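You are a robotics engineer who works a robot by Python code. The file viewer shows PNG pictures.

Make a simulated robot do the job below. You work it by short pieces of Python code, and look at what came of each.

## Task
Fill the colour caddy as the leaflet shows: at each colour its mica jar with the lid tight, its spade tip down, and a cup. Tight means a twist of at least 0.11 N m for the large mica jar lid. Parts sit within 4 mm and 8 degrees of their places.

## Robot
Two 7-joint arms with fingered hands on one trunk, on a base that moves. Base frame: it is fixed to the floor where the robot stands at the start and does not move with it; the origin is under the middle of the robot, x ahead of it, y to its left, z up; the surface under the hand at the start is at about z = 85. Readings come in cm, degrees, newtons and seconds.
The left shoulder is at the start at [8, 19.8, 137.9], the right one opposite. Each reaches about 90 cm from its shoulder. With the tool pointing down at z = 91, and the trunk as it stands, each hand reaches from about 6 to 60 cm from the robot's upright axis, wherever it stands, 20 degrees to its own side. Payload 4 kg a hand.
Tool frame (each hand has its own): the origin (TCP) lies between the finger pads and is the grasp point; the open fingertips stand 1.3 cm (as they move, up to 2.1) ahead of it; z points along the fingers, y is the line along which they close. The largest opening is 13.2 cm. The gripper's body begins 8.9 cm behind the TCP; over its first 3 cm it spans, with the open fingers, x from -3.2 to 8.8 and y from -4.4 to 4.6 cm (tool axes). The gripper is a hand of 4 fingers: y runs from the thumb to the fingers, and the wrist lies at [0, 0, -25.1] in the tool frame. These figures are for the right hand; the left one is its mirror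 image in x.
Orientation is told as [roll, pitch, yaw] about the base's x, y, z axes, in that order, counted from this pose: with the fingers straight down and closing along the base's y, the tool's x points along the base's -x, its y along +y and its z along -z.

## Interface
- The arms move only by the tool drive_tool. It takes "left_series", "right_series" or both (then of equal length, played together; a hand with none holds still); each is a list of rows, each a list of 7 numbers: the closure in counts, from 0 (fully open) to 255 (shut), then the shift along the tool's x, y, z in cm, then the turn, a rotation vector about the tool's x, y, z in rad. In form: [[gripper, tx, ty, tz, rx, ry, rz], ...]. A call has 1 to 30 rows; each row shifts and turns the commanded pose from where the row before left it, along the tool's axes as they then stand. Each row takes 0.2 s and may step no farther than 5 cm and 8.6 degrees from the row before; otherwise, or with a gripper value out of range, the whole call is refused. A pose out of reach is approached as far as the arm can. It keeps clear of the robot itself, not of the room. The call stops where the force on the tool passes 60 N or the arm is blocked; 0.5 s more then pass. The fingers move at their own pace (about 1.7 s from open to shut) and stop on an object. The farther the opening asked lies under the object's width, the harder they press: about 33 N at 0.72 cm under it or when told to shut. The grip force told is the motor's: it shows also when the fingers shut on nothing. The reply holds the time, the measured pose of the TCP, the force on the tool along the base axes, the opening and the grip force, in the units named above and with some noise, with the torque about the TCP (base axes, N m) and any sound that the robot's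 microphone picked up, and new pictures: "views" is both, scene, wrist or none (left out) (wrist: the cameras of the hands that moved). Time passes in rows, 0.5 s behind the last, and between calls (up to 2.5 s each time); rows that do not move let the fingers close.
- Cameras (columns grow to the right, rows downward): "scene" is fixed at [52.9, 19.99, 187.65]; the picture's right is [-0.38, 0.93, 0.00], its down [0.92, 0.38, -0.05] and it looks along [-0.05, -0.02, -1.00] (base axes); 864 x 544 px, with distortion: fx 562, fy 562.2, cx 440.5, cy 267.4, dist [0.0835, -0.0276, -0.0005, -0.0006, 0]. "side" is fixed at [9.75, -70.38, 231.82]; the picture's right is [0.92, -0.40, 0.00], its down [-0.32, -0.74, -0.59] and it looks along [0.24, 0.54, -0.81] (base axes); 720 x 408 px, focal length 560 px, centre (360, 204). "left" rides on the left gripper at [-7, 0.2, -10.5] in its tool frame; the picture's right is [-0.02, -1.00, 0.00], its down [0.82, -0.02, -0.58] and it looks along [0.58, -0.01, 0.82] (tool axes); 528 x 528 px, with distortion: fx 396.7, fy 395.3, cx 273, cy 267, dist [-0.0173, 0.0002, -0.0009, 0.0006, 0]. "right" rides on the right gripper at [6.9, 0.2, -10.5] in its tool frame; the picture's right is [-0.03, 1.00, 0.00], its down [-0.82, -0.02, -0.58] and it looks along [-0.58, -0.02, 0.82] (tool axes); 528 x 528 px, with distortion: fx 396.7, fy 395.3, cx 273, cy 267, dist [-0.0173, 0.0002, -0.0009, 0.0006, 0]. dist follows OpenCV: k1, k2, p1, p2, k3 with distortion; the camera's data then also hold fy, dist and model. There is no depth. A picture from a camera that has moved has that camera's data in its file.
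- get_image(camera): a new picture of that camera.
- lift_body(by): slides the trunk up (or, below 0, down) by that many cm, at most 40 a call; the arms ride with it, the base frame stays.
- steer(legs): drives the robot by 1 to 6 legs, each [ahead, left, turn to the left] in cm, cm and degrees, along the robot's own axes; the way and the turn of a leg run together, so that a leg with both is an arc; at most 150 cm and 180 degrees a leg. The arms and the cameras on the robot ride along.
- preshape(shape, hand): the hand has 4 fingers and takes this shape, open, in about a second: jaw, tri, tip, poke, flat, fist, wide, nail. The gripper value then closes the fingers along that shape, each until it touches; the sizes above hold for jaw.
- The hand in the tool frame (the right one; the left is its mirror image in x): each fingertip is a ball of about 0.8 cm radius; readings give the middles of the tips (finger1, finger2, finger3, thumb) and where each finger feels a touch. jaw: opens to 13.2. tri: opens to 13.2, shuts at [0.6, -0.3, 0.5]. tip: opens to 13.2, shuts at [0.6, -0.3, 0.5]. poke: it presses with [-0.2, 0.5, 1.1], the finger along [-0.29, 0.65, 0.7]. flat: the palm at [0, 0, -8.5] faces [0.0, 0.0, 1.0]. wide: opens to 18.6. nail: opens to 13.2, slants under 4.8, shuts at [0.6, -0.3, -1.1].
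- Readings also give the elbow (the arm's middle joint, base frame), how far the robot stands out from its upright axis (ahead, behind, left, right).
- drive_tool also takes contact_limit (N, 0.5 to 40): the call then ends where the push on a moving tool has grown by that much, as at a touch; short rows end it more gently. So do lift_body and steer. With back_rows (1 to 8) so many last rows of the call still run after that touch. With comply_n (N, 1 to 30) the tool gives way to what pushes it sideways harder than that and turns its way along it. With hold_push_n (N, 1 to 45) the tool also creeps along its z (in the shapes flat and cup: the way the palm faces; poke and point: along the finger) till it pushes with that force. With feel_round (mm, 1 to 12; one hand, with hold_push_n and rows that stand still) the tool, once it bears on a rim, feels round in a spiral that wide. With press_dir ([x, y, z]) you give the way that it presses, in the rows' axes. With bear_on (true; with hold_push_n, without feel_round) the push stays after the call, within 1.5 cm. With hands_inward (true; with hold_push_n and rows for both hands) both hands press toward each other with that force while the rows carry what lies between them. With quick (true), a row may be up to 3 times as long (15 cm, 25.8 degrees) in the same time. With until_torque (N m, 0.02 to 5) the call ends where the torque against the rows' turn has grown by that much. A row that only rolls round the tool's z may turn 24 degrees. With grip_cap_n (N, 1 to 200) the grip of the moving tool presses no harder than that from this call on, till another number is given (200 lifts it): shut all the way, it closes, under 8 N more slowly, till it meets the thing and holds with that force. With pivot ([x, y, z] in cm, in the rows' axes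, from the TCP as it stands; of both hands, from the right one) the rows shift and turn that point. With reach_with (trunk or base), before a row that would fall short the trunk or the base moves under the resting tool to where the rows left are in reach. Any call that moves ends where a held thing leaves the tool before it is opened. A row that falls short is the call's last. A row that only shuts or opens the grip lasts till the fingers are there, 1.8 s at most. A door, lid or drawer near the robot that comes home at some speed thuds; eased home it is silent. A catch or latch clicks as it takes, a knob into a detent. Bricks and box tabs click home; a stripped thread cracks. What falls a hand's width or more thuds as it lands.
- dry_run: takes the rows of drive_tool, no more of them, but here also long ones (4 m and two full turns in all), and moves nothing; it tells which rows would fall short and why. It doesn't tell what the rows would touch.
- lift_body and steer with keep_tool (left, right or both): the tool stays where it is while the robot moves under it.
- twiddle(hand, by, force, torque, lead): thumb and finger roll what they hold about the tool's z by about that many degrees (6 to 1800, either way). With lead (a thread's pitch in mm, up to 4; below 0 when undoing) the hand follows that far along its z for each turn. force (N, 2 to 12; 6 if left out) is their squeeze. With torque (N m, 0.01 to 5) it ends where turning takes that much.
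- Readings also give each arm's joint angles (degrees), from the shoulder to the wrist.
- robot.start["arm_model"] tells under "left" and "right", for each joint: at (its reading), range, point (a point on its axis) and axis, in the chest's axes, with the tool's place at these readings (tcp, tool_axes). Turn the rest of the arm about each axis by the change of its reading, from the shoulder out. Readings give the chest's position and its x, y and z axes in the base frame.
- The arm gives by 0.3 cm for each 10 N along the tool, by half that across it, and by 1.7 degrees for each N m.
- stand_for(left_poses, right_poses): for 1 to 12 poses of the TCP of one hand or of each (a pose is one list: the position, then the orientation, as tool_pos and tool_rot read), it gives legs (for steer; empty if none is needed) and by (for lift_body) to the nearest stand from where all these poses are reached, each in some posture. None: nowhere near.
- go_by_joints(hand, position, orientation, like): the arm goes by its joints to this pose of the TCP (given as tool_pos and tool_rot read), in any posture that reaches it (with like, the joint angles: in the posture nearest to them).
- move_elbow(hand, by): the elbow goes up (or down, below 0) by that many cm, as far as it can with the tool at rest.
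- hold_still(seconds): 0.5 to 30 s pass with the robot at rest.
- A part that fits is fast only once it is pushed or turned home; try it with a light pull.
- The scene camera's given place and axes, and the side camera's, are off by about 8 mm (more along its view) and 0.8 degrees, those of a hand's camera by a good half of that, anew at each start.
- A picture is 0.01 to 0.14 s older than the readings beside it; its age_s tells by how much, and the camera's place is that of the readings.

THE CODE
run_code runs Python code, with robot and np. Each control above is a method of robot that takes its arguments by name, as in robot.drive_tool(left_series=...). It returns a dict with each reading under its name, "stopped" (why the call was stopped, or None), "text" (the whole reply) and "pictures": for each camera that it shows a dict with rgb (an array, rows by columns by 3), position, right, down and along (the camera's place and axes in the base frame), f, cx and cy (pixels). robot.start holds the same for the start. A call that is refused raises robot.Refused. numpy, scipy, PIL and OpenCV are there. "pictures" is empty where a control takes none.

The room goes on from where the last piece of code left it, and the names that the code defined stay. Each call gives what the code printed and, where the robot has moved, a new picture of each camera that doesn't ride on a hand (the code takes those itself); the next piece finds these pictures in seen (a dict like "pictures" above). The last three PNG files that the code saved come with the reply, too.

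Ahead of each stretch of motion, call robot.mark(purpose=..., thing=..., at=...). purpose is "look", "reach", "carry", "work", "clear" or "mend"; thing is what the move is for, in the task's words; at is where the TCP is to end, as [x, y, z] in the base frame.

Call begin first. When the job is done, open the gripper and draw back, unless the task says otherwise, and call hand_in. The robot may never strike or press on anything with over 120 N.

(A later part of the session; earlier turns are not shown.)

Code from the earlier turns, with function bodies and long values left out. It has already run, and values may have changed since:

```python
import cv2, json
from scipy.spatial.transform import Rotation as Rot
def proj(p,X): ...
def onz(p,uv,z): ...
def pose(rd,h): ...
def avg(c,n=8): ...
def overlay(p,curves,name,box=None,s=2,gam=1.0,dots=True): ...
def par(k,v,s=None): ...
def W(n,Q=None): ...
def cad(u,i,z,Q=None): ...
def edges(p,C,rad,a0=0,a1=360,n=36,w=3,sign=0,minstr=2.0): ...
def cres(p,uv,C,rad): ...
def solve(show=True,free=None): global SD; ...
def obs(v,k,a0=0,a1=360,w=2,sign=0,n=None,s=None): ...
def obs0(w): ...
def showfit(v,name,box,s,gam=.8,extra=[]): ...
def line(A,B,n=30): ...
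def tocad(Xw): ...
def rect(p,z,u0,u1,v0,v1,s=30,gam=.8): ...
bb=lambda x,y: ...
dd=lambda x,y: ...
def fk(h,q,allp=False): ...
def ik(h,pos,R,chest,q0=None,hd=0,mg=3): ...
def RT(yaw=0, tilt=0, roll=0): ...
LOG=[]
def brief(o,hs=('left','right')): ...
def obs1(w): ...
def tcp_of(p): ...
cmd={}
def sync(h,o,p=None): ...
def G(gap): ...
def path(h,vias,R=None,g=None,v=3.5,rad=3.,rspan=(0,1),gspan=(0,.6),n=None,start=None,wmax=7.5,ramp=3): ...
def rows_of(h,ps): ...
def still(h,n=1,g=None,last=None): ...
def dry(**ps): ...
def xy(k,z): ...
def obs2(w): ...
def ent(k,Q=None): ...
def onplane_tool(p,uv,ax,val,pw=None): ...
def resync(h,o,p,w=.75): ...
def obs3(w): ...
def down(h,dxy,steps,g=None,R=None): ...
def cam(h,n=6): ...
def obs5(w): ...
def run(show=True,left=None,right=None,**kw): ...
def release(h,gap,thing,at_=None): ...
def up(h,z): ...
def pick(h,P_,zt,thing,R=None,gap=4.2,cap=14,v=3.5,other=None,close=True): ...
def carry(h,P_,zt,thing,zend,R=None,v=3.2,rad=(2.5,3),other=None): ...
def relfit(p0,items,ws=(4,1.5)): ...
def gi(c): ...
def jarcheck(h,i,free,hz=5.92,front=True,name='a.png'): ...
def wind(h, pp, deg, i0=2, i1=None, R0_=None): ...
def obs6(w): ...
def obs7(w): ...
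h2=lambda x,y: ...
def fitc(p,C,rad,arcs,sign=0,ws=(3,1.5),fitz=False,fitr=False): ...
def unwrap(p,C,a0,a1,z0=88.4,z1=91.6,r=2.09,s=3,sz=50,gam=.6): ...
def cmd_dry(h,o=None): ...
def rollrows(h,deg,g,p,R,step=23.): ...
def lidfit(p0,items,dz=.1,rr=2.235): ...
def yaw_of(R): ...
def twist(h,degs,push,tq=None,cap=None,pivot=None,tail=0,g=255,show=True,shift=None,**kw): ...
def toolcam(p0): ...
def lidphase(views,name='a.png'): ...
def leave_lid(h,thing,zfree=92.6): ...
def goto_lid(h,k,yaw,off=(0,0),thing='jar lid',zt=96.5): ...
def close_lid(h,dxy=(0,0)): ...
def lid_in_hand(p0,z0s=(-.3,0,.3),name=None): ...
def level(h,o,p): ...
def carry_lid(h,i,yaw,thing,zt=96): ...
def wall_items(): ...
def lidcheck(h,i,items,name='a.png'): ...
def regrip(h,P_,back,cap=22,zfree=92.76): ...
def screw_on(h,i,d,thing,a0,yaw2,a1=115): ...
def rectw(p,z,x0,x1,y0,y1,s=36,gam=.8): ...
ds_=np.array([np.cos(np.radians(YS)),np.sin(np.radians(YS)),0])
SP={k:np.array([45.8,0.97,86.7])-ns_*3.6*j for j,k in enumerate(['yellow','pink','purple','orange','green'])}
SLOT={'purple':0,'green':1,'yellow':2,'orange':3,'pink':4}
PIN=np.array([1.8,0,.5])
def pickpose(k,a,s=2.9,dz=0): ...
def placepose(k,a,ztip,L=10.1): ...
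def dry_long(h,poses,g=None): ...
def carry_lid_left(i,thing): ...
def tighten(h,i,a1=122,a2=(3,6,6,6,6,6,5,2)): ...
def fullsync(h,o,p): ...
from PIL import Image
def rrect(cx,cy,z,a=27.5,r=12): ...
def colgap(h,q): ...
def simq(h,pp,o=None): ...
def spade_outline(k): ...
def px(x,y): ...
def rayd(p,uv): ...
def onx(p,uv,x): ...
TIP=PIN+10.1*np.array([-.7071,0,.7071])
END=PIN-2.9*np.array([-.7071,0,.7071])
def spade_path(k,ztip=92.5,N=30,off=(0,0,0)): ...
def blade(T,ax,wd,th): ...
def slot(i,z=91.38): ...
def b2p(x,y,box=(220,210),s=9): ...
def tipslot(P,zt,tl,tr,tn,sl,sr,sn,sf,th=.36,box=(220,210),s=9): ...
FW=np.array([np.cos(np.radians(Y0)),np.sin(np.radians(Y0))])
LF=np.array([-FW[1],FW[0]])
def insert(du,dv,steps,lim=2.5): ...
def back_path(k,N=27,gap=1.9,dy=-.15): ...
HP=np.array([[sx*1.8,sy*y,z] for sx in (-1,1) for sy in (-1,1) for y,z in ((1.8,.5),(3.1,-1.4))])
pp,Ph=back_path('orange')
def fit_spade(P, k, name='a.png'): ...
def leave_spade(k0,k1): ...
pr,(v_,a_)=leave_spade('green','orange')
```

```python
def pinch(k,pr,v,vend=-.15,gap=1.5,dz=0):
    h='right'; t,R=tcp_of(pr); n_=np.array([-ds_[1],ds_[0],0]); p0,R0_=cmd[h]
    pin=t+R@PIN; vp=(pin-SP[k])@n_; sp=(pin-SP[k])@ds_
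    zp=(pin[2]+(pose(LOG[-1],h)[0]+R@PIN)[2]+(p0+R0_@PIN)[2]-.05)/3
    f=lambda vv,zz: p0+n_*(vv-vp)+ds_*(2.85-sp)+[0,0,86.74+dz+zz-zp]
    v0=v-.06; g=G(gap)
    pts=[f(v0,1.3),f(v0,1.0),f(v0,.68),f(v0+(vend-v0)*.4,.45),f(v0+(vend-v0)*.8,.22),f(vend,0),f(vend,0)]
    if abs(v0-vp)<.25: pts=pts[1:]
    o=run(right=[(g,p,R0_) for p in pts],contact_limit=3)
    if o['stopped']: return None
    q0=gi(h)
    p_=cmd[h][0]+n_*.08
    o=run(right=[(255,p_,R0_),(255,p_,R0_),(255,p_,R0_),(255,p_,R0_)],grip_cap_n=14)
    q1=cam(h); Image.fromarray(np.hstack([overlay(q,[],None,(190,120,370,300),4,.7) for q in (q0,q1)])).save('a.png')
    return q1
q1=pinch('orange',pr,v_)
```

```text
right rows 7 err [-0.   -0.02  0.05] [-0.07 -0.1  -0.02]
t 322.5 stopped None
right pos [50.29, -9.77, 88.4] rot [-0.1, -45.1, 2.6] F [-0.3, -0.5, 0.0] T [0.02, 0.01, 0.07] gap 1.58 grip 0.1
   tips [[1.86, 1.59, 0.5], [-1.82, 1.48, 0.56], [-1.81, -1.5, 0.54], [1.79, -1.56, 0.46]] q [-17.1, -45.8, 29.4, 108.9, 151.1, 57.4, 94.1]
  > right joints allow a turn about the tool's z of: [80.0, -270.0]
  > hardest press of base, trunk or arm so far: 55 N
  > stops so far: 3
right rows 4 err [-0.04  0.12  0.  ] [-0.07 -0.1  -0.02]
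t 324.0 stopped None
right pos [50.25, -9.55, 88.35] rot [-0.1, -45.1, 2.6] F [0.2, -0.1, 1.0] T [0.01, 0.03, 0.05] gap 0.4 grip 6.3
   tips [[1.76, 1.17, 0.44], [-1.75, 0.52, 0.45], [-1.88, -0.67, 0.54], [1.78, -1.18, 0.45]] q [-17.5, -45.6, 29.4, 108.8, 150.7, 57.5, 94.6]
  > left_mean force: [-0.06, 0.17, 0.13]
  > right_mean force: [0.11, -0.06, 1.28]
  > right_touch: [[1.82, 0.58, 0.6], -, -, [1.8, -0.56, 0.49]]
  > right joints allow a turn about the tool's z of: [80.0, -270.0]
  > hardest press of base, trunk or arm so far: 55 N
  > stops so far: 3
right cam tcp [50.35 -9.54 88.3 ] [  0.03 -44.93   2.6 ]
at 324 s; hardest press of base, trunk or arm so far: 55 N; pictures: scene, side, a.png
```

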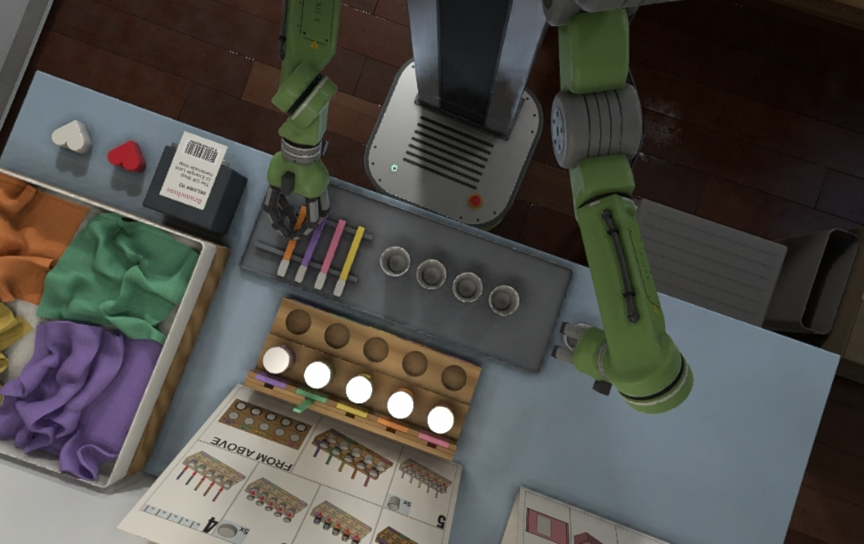

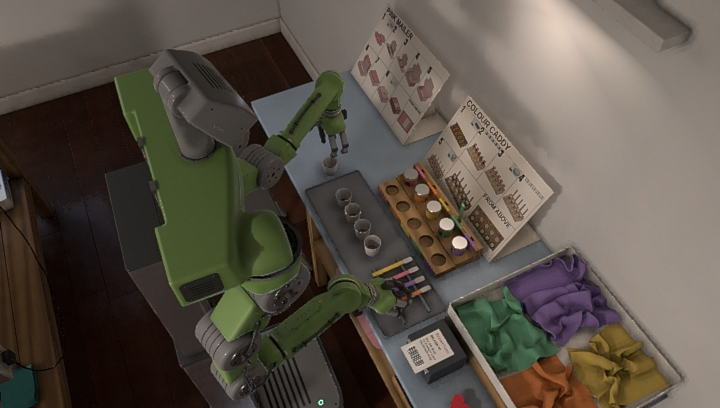

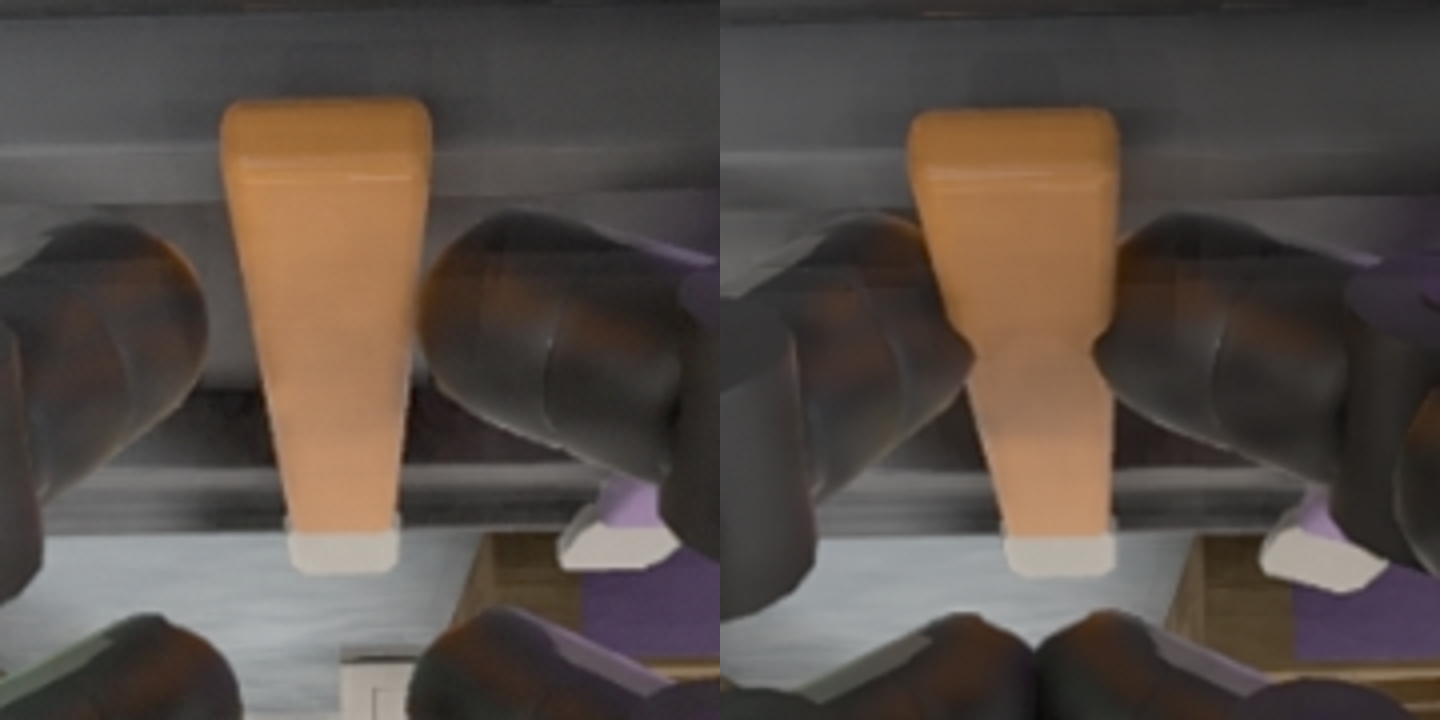

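```python
STAND=['green']
BODY=np.array([[x,y,-8.9] for x in (-3.2,8.8) for y in (-4.5,0,4.6)]+[[8.8,0,-12]])
def clear_of(pp,held=True):
    best=99; low=99
    for g,p,R in pp:
        X=p+np.vstack([HP,BODY]+([np.linspace(END,TIP,8)] if held else []))@R.T
        for k in STAND:
            S=line(cad(4.45,SLOT[k],91.4),cad(4.45,SLOT[k],99.2),9); best=min(best,np.linalg.norm(X[:,None]-S[None],axis=2).min())
        c=tocad(X); m=(c[:,0]>-3)&(c[:,0]<3)&(abs(c[:,1])<18)
        if m.any(): low=min(low,X[m,2].min())
    print('nearest to standing spades',round(best,1),'lowest over jars',round(low,1))
def carry_spade(k):
    h='right'; pp=spade_path(k,off=np.r_[FW*.0+LF*.0,0]); _=simq(h,pp); clear_of(pp)
    txt=robot.dry_run(right_series=rows_of(h,pp))['text']
    if 'every row' not in txt: print(txt); return
    robot.mark(purpose='carry',thing=k+' spade',at=list(placepose(k,45,86.1)[0]))
    o=run(right=pp); pr=cam(h); P=W(pr); t,R=tcp_of(pr); print('tip nominal',tocad(t+R@TIP))
    overlay(P,slot(SLOT[k]),'b.png',(220,210,330,310),9,.7)
    return pr
pp=spade_path('orange'); _=simq('right',pp); clear_of(pp); print(np.round([p+R@TIP for g,p,R in pp],1)[::2])
```

```text
right end q [-40.  19.  47.  34. 130.  76. -69.] max err 0.01 min column gap 6.9 q range [-49. -48.  30.  34. 120.  59. -73.] [-17.  19.  62. 114. 151.  96.  94.]
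nearest to standing spades 12.1 lowest over jars 94.7
[[59.5 -9.3 87.2]
 [59.6 -9.3 89.5]
 [59.9 -7.2 92.9]
 [60.7 -2.6 94.1]
 [61.2  2.  94.5]
 [61.5  6.2 94.7]
 [61.7 10.1 94.8]
 [61.9 13.5 94.8]
 [62.  16.5 94.8]
 [62.4 19.1 94.9]
 [64.  20.8 95. ]
 [67.  20.9 94.9]
 [70.5 19.7 94.7]
 [74.3 19.4 94.7]
 [75.5 19.5 93. ]]
at 324 s; hardest press of base, trunk or arm so far: 55 N; pictures: none, as the robot has not moved
```

```python
H1=carry_spade('orange')
```

```text
right end q [-40.  19.  47.  34. 130.  76. -69.] max err 0.01 min column gap 6.9 q range [-49. -48.  30.  34. 120.  59. -73.] [-17.  19.  62. 114. 151.  96.  94.]
nearest to standing spades 12.1 lowest over jars 94.7
right rows 30 err [ 0.2   0.02 -0.07] [-0.08  0.1   0.04]
t 330.5 stopped None
right pos [74.08, 19.45, 101.61] rot [0.1, 44.9, -177.3] F [-0.4, -1.0, -0.5] T [-0.03, -0.02, 0.04] gap 0.38 grip 6.6
   tips [[1.77, 1.14, 0.54], [-1.75, 0.52, 0.45], [-1.77, -0.59, 0.5], [1.78, -1.18, 0.45]] q [-40.3, 18.8, 46.0, 35.2, 130.1, 76.1, -69.5]
  > right_touch: [[1.76, 0.67, 0.46], -, -, [1.76, -0.53, 0.53]]
  > right joints allow a turn about the tool's z of: [250.0, -110.0]
  > hardest press of base, trunk or arm so far: 55 N
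  > stops so far: 3
right cam tcp [ 73.99  19.45 101.42] [  -0.06   44.99 -177.41]
tip nominal [[ 4.61  7.23 92.24]]
at 330 s; hardest press of base, trunk or arm so far: 55 N; pictures: scene, side, b.png
```

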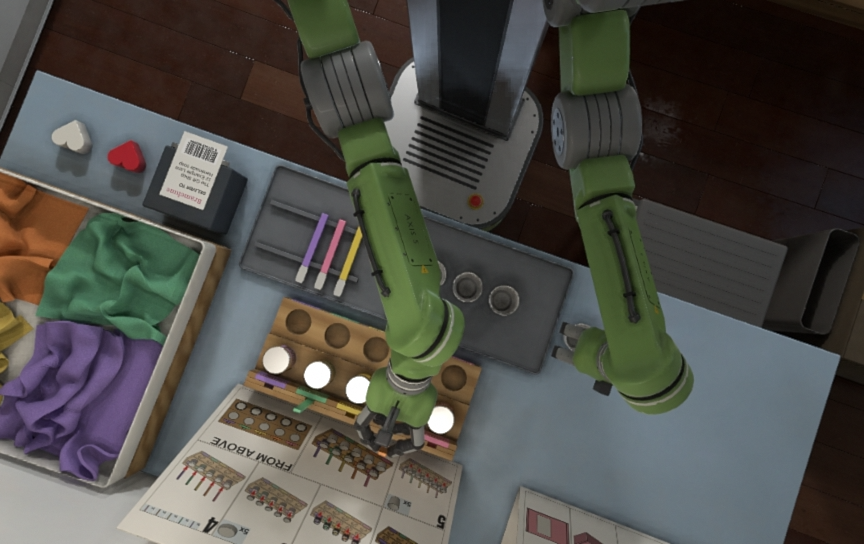

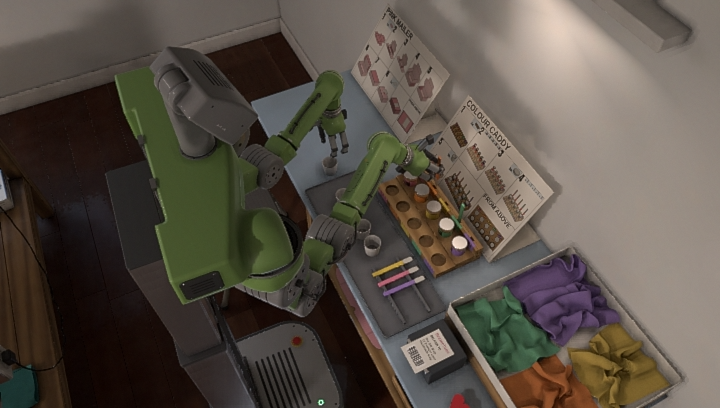

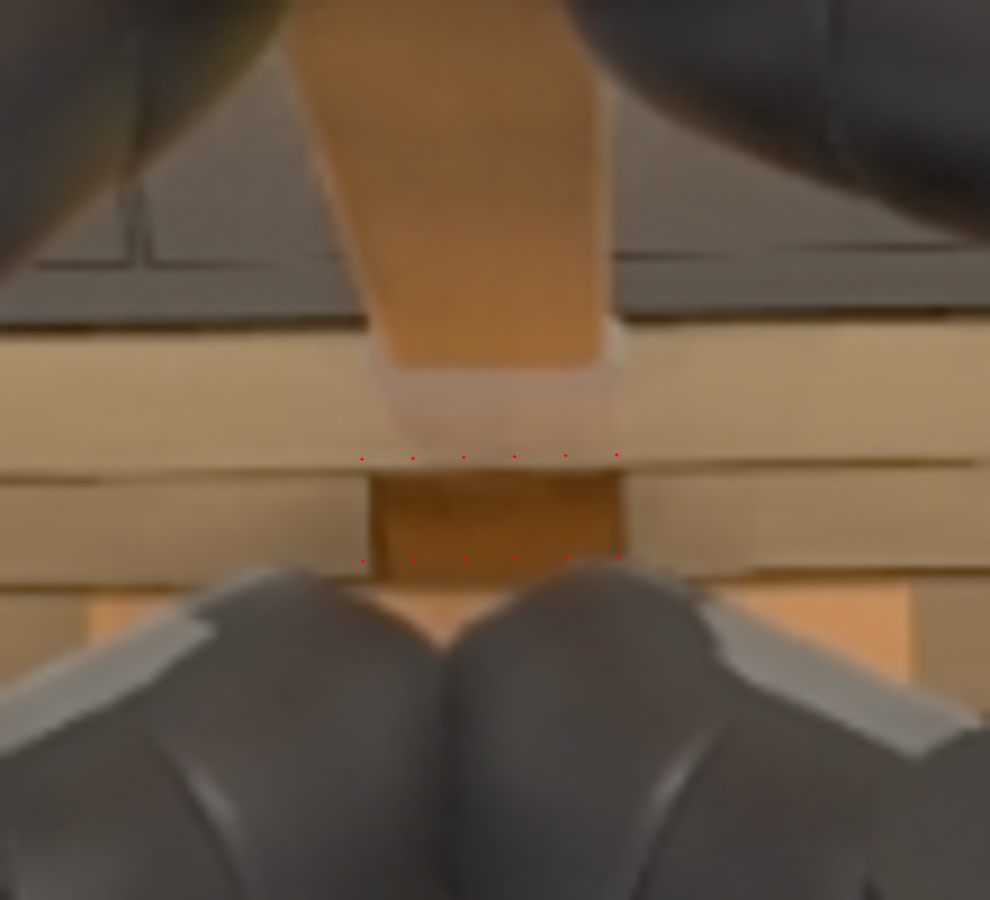

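```python
P=W(H1); t,R=tcp_of(H1); zt=(t+R@TIP)[2]
im=H1['rgb'].astype(float); print(np.round((im[248:278,268:283,2]/im[248:278,268:283,0]).mean(1),2)); print(np.round((im[254:257,258:294,2]/im[254:257,258:294,0]).mean(0),2))
du,dv=tipslot(P,zt+.05,(388,420),(626,420),(505,452),(370,520),(624,520),(500,583),(500,470))
print(tocad(onz(P,b2p(497,367),zt+3)[0]), tocad(t+R@PIN))
h='right'; o=run(right=down(h,FW*(du+.02)+LF*dv,[.2,.25,.1]),contact_limit=2.5)
H2=cam(h); overlay(W(H2),[],'b.png',(220,210,330,310),9,.7); t,R=tcp_of(H2); print(tocad(t+R@TIP))
```

```text
[0.23 0.24 0.31 0.47 0.53 0.54 0.53 0.5  0.49 0.48 0.47 0.48 0.49 0.47 0.22 0.11 0.09 0.07 0.08 0.08 0.09 0.09 0.1  0.11 0.12 0.16 0.2  0.31 0.44 0.5 ]
[0.49 0.49 0.49 0.5  0.52 0.51 0.51 0.51 0.51 0.52 0.52 0.52 0.51 0.51 0.51 0.51 0.51 0.51 0.5  0.5  0.49 0.49 0.49 0.49 0.49 0.49 0.49 0.49 0.49 0.49 0.5
 0.51 0.49 0.49 0.49 0.49]
blade w 1.39929661618402 mid v 7.072017893852124 near u 4.681771103435942 | slot w 1.6098511229795314 mid v 7.158963504083681 u 4.012180390468237 4.741060148464217
move u,v -0.4851508339697146 0.08694561023155778
[[ 4.57  7.1  95.24]] [[  4.61   7.22 102.34]]
right rows 3 err [ 0.01  0.09 -0.13] [-0.08  0.1   0.04]
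t 331.9 stopped None
right pos [73.43, 19.58, 101.0] rot [0.1, 44.9, -177.3] F [0.6, 0.7, -0.3] T [-0.01, 0.0, 0.0] gap 0.38 grip 6.2
   tips [[1.77, 1.14, 0.54], [-1.75, 0.52, 0.45], [-1.77, -0.59, 0.5], [1.78, -1.18, 0.45]] q [-40.7, 17.4, 46.3, 35.9, 129.8, 76.1, -69.0]
  > right_touch: [[1.85, 0.65, 0.52], -, -, [1.83, -0.64, 0.48]]
  > right joints allow a turn about the tool's z of: [250.0, -110.0]
  > hardest press of base, trunk or arm so far: 55 N
  > stops so far: 3
right cam tcp [ 73.32  19.74 101.09] [  -0.06   44.82 -177.29]
[[ 3.92  7.55 91.91]]
at 332 s; hardest press of base, trunk or arm so far: 55 N; pictures: scene, side, b.png
```

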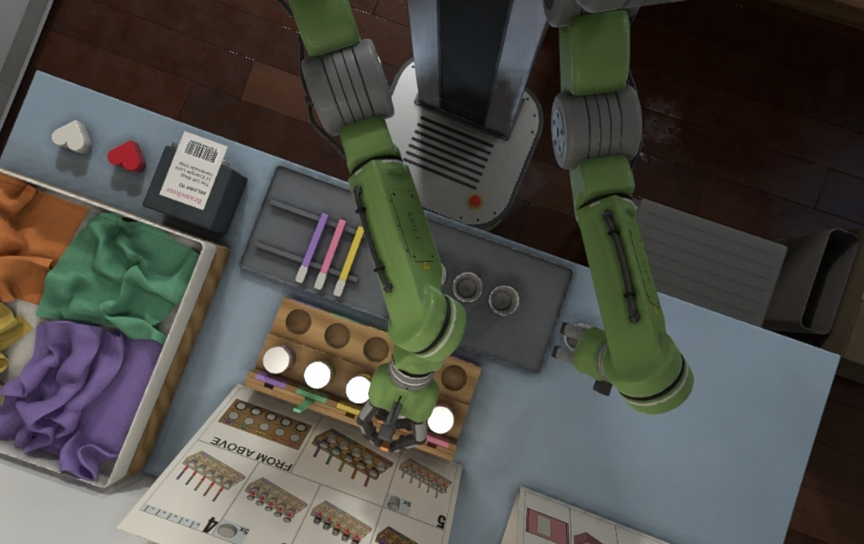

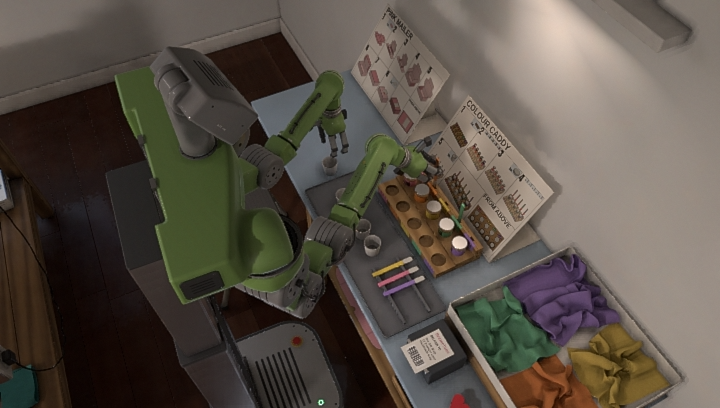

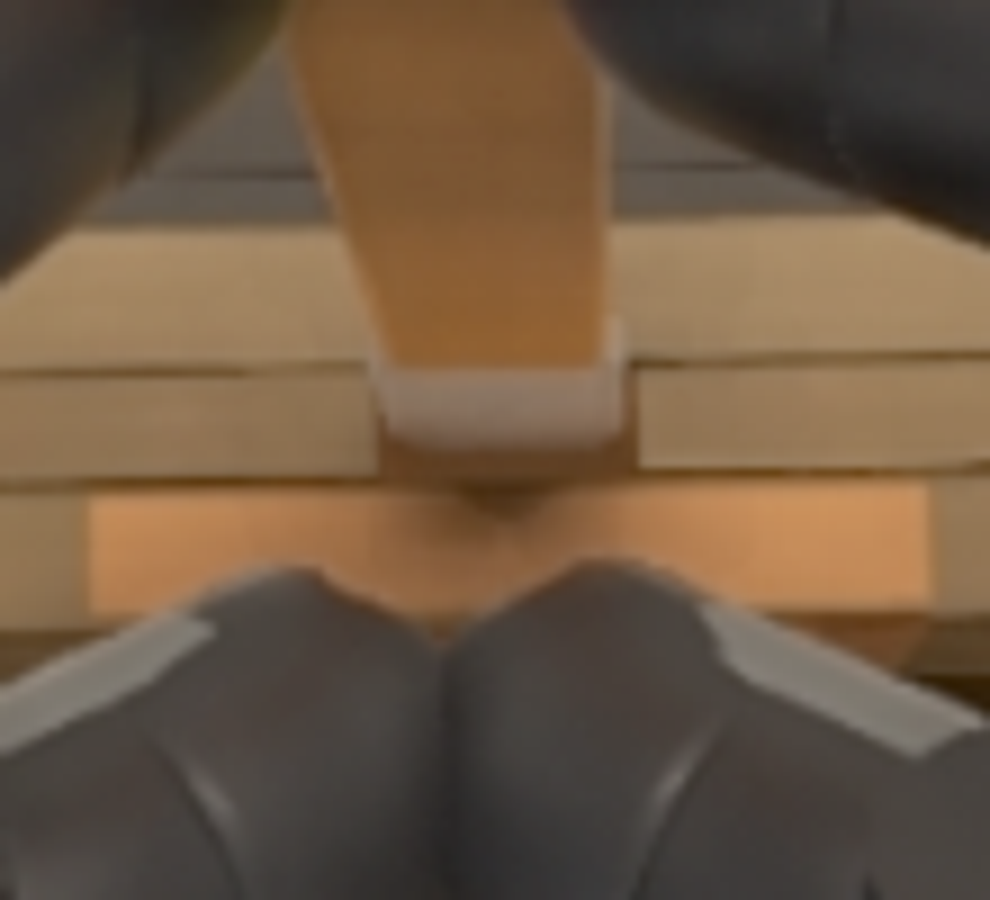

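```python
o,pr=insert(.11,-.02,[.1,.25,.3,.3,.5,.6,.7,.7,.7,.6,.4,.25,.15,.12,.12,.12,.12])
overlay(W(pr),[],'a.png',(170,130,380,340),4.5,.7)
```

```text
right rows 17 err [-0.02  0.09 -0.  ] [ 0.03 -0.02  0.12]
t 336.3 stopped stopped in row 17 (right hand): the force on the tool changed by as much as was asked; the commanded pose now lies on the row's line, as far along as the tool got
right pos [73.47, 19.48, 95.53] rot [0.0, 45.0, -177.3] F [1.0, 0.1, 1.7] T [-0.03, -0.03, -0.05] gap 0.4 grip 10.8
   tips [[1.77, 1.14, 0.54], [-1.75, 0.52, 0.45], [-1.77, -0.59, 0.5], [1.84, -1.12, 0.48]] q [-40.6, 19.6, 38.4, 34.0, 130.5, 67.7, -61.8]
  > right_touch: [[1.86, 0.56, 0.54], -, -, [1.9, -0.64, 0.49]]
  > right joints allow a turn about the tool's z of: [240.0, -120.0]
  > hardest press of base, trunk or arm so far: 55 N
  > stops so far: 3
  > stopped in row 17 (right hand): the force on the tool changed by as much as was asked; the commanded pose now lies on the row's line, as far along as the tool got
right cam tcp [73.54 19.65 95.48] [  -0.08   45.05 -177.33]
went down 5.622 tip nominal [[ 4.17  7.46 86.31]] [[ 4.1   7.29 86.35]]
at 336 s; hardest press of base, trunk or arm so far: 55 N; pictures: scene, side, a.png
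```

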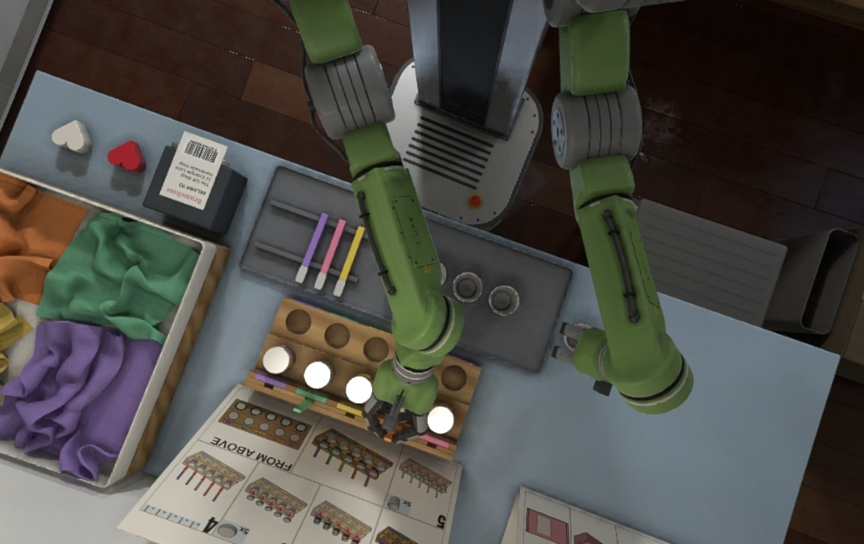

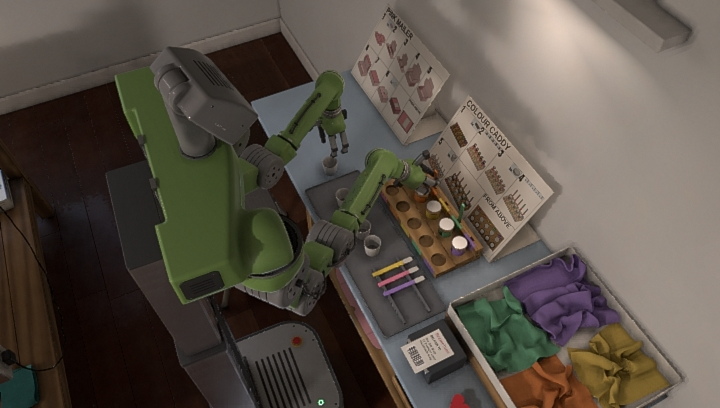

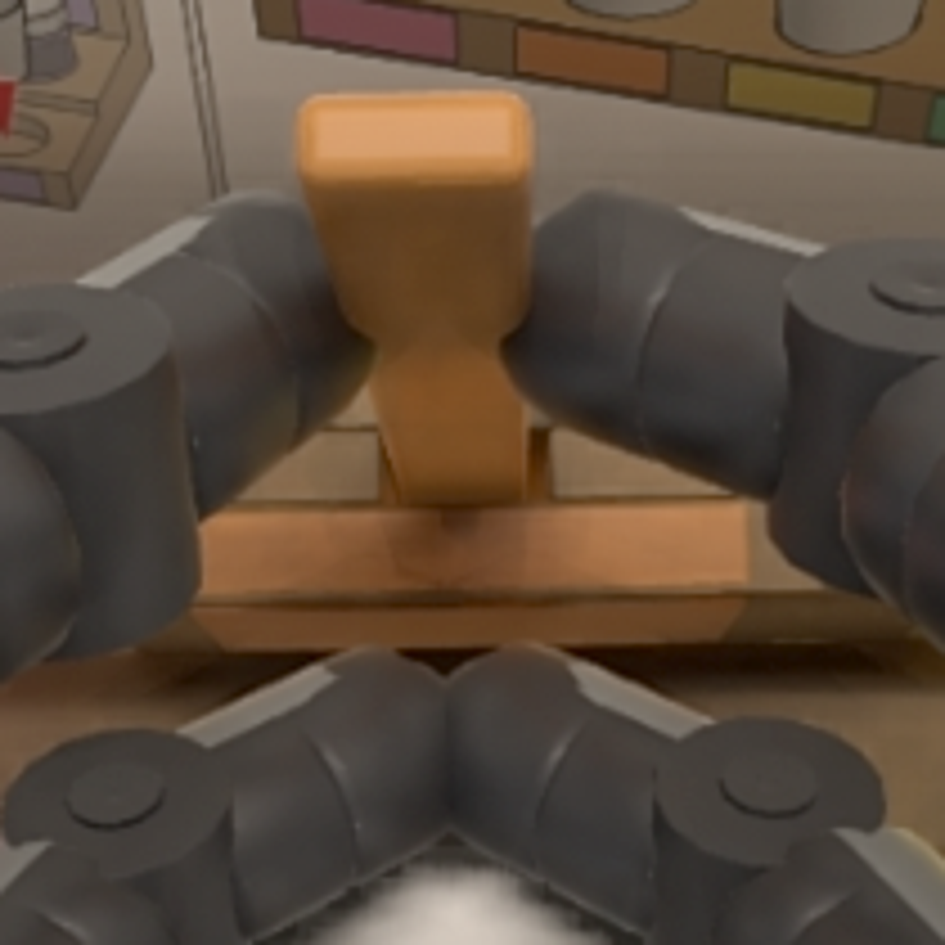

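```python
ps=W(avg('scene',8))
for k in ('yellow','pink','purple'):
    try: fit_spade(ps,k,None)
    except Exception as ex: print(k,ex)
STAND=['green','orange']
pp,Ph=back_path('purple'); _=simq('right',pp); clear_of(pp[4:],False)
overlay(ps,sum([spade_outline(k) for k in ('yellow','pink','purple')],[]),'b.png',(280,200,380,310),9,.7)
```

```text
spade yellow n 11 v at pinch -0.014 turn 0.13 [-0.01 -0.01 -0.01 -0.01 -0.04 -0.02 -0.01  0.01  0.    0.01 -0.  ]
spade pink n 11 v at pinch -0.028 turn 0.24 [-0.04 -0.02 -0.04 -0.04 -0.04 -0.01 -0.01 -0.01 -0.   -0.01  0.01]
spade purple n 11 v at pinch 0.209 turn -1.01 [0.26 0.25 0.22 0.22 0.22 0.15 0.12 0.11 0.1  0.1  0.1 ]
right end q [-27. -45.  31. 108. 141.  64. 104.] max err 0.0 min column gap 8.7 q range [-43. -47.  31.  34. 128.  64. -64.] [-26.  19.  55. 110. 141.  84. 104.]
nearest to standing spades 4.8 lowest over jars 97.7
at 336 s; hardest press of base, trunk or arm so far: 55 N; pictures: b.png
```

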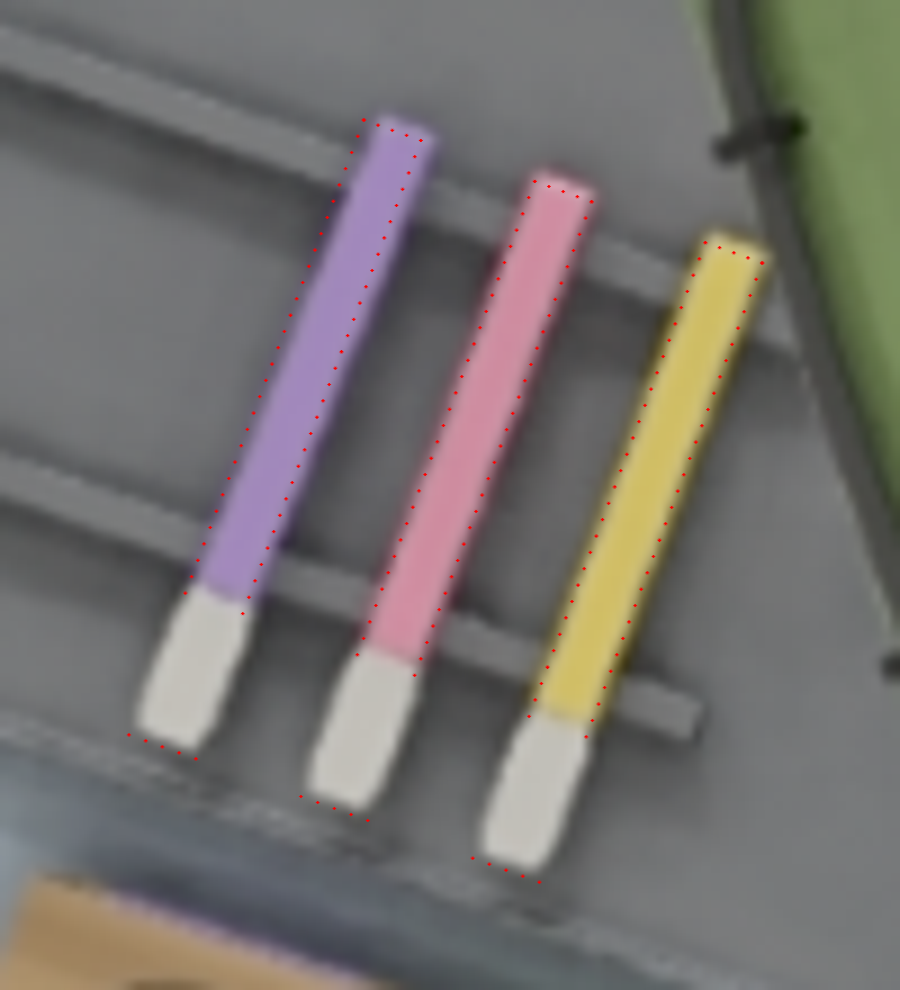

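```python
def leave_spade(k0,k1,dy=0):
    h='right'; o=release(h,1.9,k0+' spade',cmd[h][0]+[-4,0,3.6]); print(o['stopped'],o['right_fingertips'],o.get('right_touch'))
    pp,Ph=back_path(k1,dy=dy); pp=[(g if i<10 else G(1.5),p,R) for i,(g,p,R) in enumerate(pp)]
    txt=robot.dry_run(right_series=rows_of(h,pp))['text']
    if 'every row' not in txt: print(txt); return
    robot.mark(purpose='reach',thing=k1+' spade',at=list(Ph-[0,0,1.3]))
    o=run(right=pp); pr=cam(h); P=W(pr); t,R=tcp_of(pr); print('pin',t+R@PIN)
    return pr,fit_spade(P,k1,'b.png')
def pinch(k,pr,v,vend=-.15,gap=1.5,dz=0,sh=0):
    h='right'; t,R=tcp_of(pr); n_=np.array([-ds_[1],ds_[0],0]); p0,R0_=cmd[h]
    pin=t+R@PIN; vp=(pin-SP[k])@n_; sp=(pin-SP[k])@ds_
    zp=(pin[2]+(pose(LOG[-1],h)[0]+R@PIN)[2]+(p0+R0_@PIN)[2]-.05)/3
    f=lambda vv,zz: p0+n_*(vv-vp)+ds_*(2.85-sp)+[0,0,86.76+dz+zz-zp]
    v0=v-.06; g=G(gap)
    pts=[f(v0,1.3),f(v0,1.0),f(v0,.68),f(v0+(vend-v0)*.4,.45),f(v0+(vend-v0)*.8,.22),f(vend,0),f(vend,0)]
    if abs(v0-vp)<.25: pts=pts[1:]
    o=run(right=[(g,p,R0_) for p in pts],contact_limit=3)
    if o['stopped']: return None
    q0=gi(h); p_=cmd[h][0]+n_*sh
    o=run(right=[(255,p_,R0_)]*3,grip_cap_n=14)
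    q1=cam(h); Image.fromarray(np.hstack([overlay(q,[],None,(190,120,370,300),4,.7) for q in (q0,q1)])).save('a.png')
    return q1
pr,(v_,a_)=leave_spade('orange','purple',.15)
if not LOG[-1]['stopped'] and abs(v_-.2)<.25: q1=pinch('purple',pr,v_)
```

```text
None [[1.83, 1.84, 0.48], [-1.79, 1.91, 0.44], [-1.78, -1.8, 0.53], [1.89, -1.7, 0.46]] None
right rows 27 err [ 0.04 -0.01 -0.14] [-0.07 -0.   -0.12]
t 343.6 stopped None
right pos [50.13, -5.95, 89.54] rot [-0.1, -45.0, 2.5] F [0.2, 0.1, 0.1] T [-0.05, 0.03, 0.02] gap 1.53 grip 0.1
   tips [[1.82, 1.48, 0.46], [-1.81, 1.61, 0.47], [-1.8, -1.5, 0.47], [1.95, -1.59, 0.56]] q [-28.4, -43.5, 29.9, 108.9, 140.2, 65.1, 104.3]
  > right joints allow a turn about the tool's z of: [70.0, -280.0]
  > hardest press of base, trunk or arm so far: 55 N
  > stops so far: 3
right cam tcp [50.2  -5.95 89.54] [  0.01 -44.82   2.36]
pin [49.27 -5.99 87.92]
spade purple n 11 v at pinch 0.264 turn -1.08 [0.31 0.3  0.29 0.29 0.29 0.19 0.17 0.17 0.15 0.15 0.14]
right rows 6 err [ 0.05  0.   -0.05] [-0.08  0.1  -0.02]
t 345.7 stopped None
right pos [50.04, -6.22, 88.44] rot [-0.1, -44.9, 2.6] F [-0.3, -0.7, 0.2] T [0.0, 0.0, -0.02] gap 1.53 grip 0.0
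   tips [[1.82, 1.48, 0.46], [-1.81, 1.61, 0.47], [-1.8, -1.5, 0.47], [1.95, -1.59, 0.56]] q [-27.8, -43.0, 28.5, 107.7, 140.9, 62.5, 105.4]
  > right_touch: [[2.26, 3.15, -0.05], -, -, -]
  > right joints allow a turn about the tool's z of: [60.0, -290.0]
  > hardest press of base, trunk or arm so far: 55 N
  > stops so far: 3
right rows 3 err [ 0.05  0.01 -0.08] [-0.08  0.1  -0.02]
t 347.0 stopped None
right pos [50.04, -6.21, 88.41] rot [-0.1, -44.9, 2.6] F [-1.0, -0.7, 0.0] T [0.0, 0.03, -0.03] gap 0.62 grip 14.0
   tips [[1.78, 1.06, 0.34], [-1.84, 0.6, 0.46], [-1.89, -0.48, 0.44], [1.93, -1.05, 0.55]] q [-27.8, -43.0, 28.5, 107.7, 140.9, 62.4, 105.4]
  > left_mean force: [-0.2, 0.14, 0.02]
  > right_mean force: [-0.04, -0.11, 0.18]
  > right_touch: [[1.74, 0.69, 0.4], -, -, [1.98, -0.63, 0.37]]
  > right joints allow a turn about the tool's z of: [60.0, -290.0]
  > hardest press of base, trunk or arm so far: 55 N
  > stops so far: 3
right cam tcp [49.97 -6.19 88.4 ] [ -0.07 -44.91   2.45]
at 347 s; hardest press of base, trunk or arm so far: 55 N; pictures: scene, side, b.png, a.png
```

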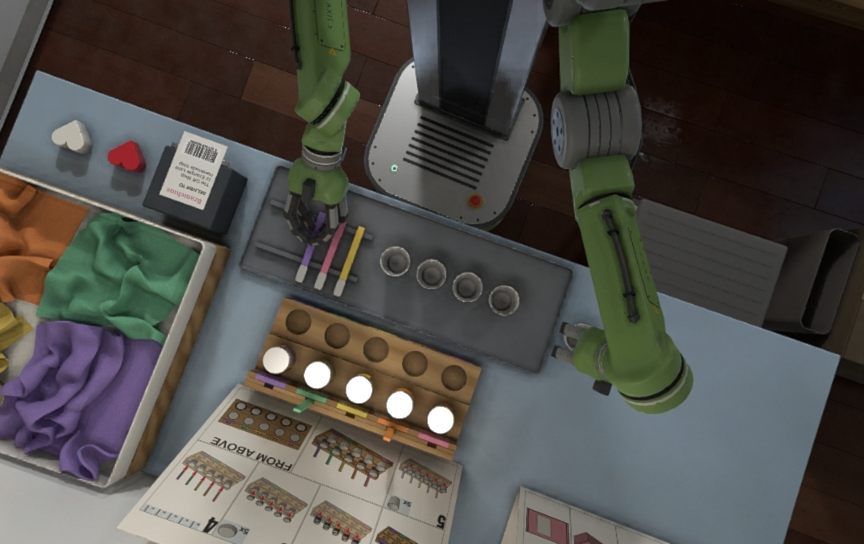

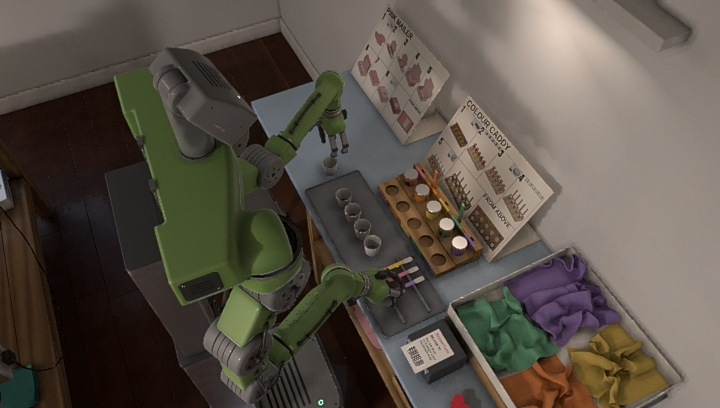

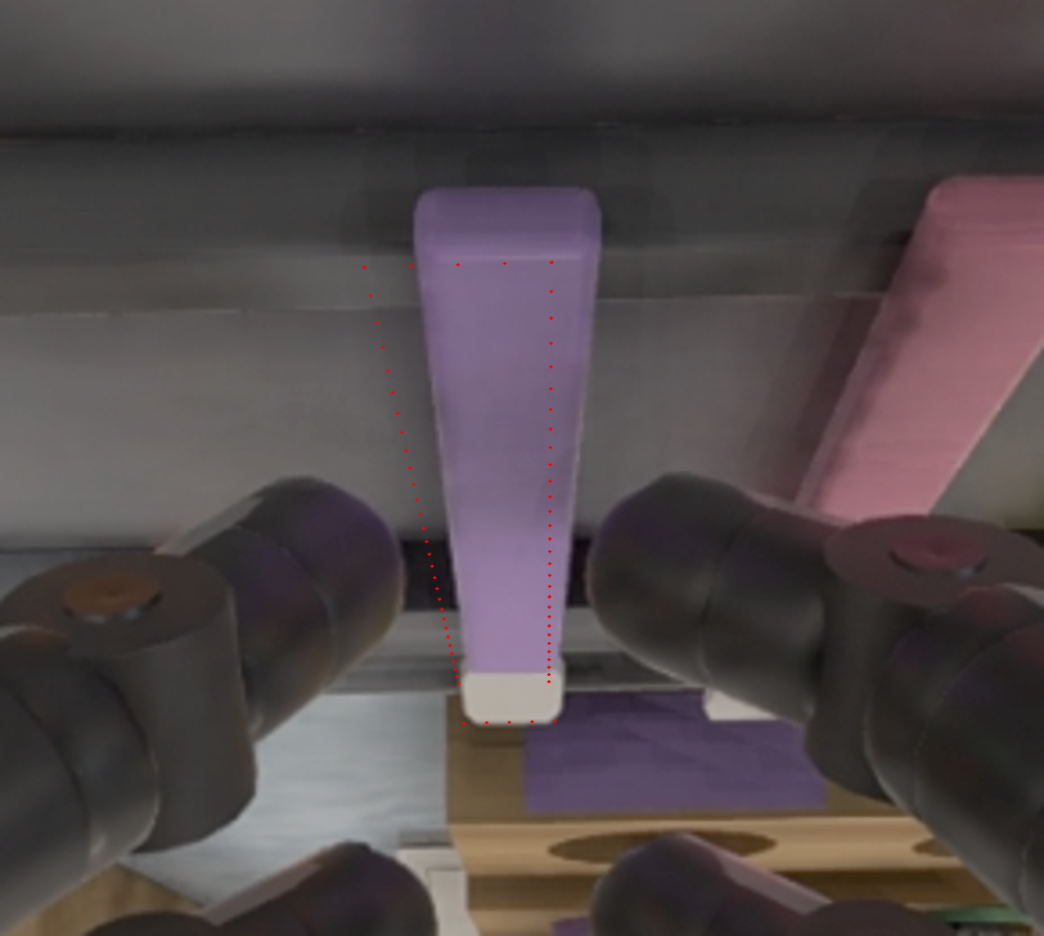

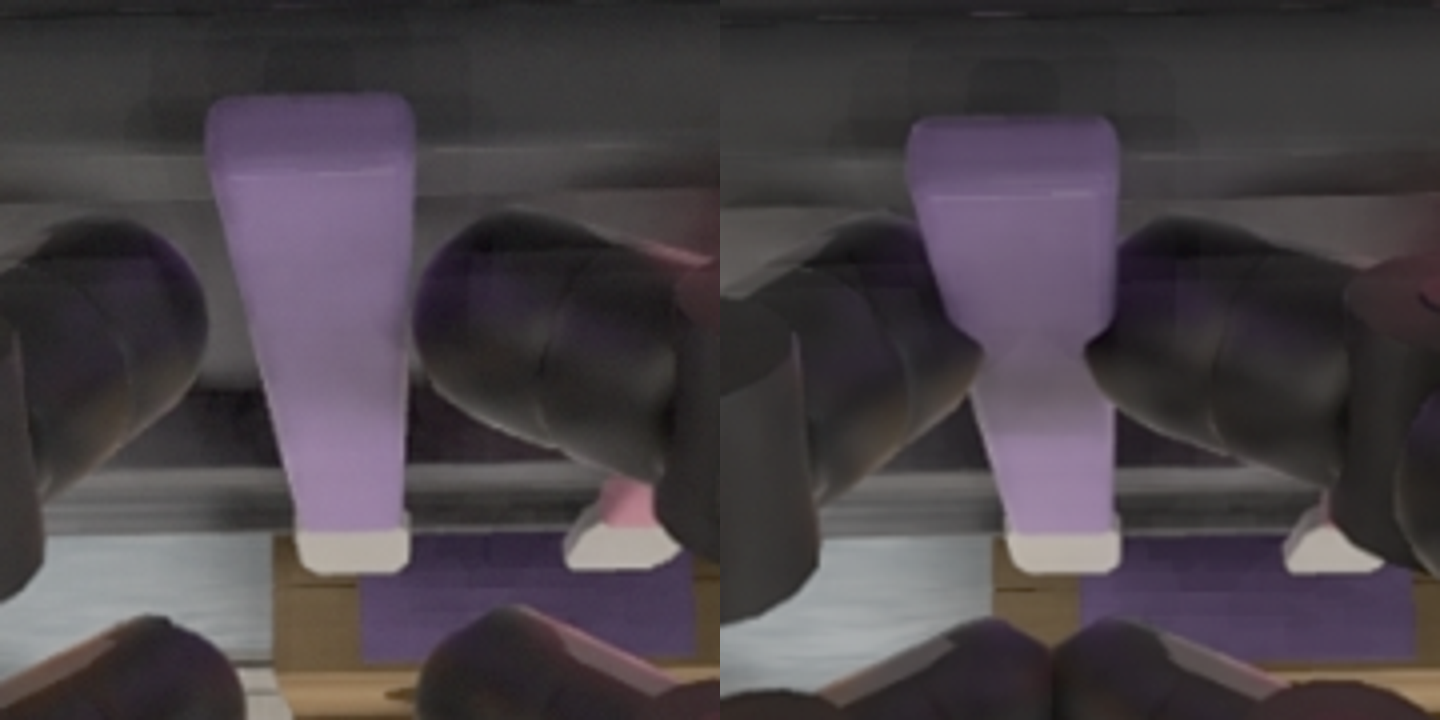

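```python
def carry_spade(k,du=-.12):
    h='right'; pp=spade_path(k,92.3,off=np.r_[FW*du,0]); _=simq(h,pp); clear_of(pp)
    txt=robot.dry_run(right_series=rows_of(h,pp))['text']
    if 'every row' not in txt: print(txt); return
    robot.mark(purpose='carry',thing=k+' spade',at=list(placepose(k,45,86.2)[0]))
    o=run(right=pp); pr=cam(h); P=W(pr); t,R=tcp_of(pr); print('tip nominal',tocad(t+R@TIP))
    overlay(P,[],'b.png',(220,210,330,310),9,.7)
    return pr
clear_of(spade_path('purple',92.3))
H1=carry_spade('purple')
```

```text
nearest to standing spades 6.0 lowest over jars 94.5
right end q [-17.  -8.  58.  58. 147.  76. -96.] max err 0.01 min column gap 7.5 q range [-28. -46.  29.  58. 139.  63. -98.] [-17.  -8.  64. 112. 147.  88. 105.]
nearest to standing spades 6.0 lowest over jars 94.5
right rows 30 err [ 0.09  0.09 -0.19] [ 0.    0.   -0.39]
t 353.4 stopped None
right pos [74.83, -2.08, 101.29] rot [0.0, 45.0, -177.8] F [-0.4, 0.2, 0.1] T [-0.02, -0.02, -0.02] gap 0.61 grip 14.4
   tips [[1.78, 1.06, 0.34], [-1.84, 0.6, 0.46], [-1.89, -0.48, 0.44], [1.93, -1.05, 0.55]] q [-17.3, -7.4, 56.4, 59.5, 146.8, 76.6, -95.7]
  > right_touch: [[1.85, 0.6, 0.39], -, -, [1.86, -0.65, 0.46]]
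  > right joints allow a turn about the tool's z of: [270.0, -80.0]
  > hardest press of base, trunk or arm so far: 55 N
  > stops so far: 3
right cam tcp [ 74.79  -2.01 101.26] [   0.02   44.88 -177.65]
tip nominal [[  4.42 -14.27  92.07]]
at 353 s; hardest press of base, trunk or arm so far: 55 N; pictures: scene, side, b.png
```

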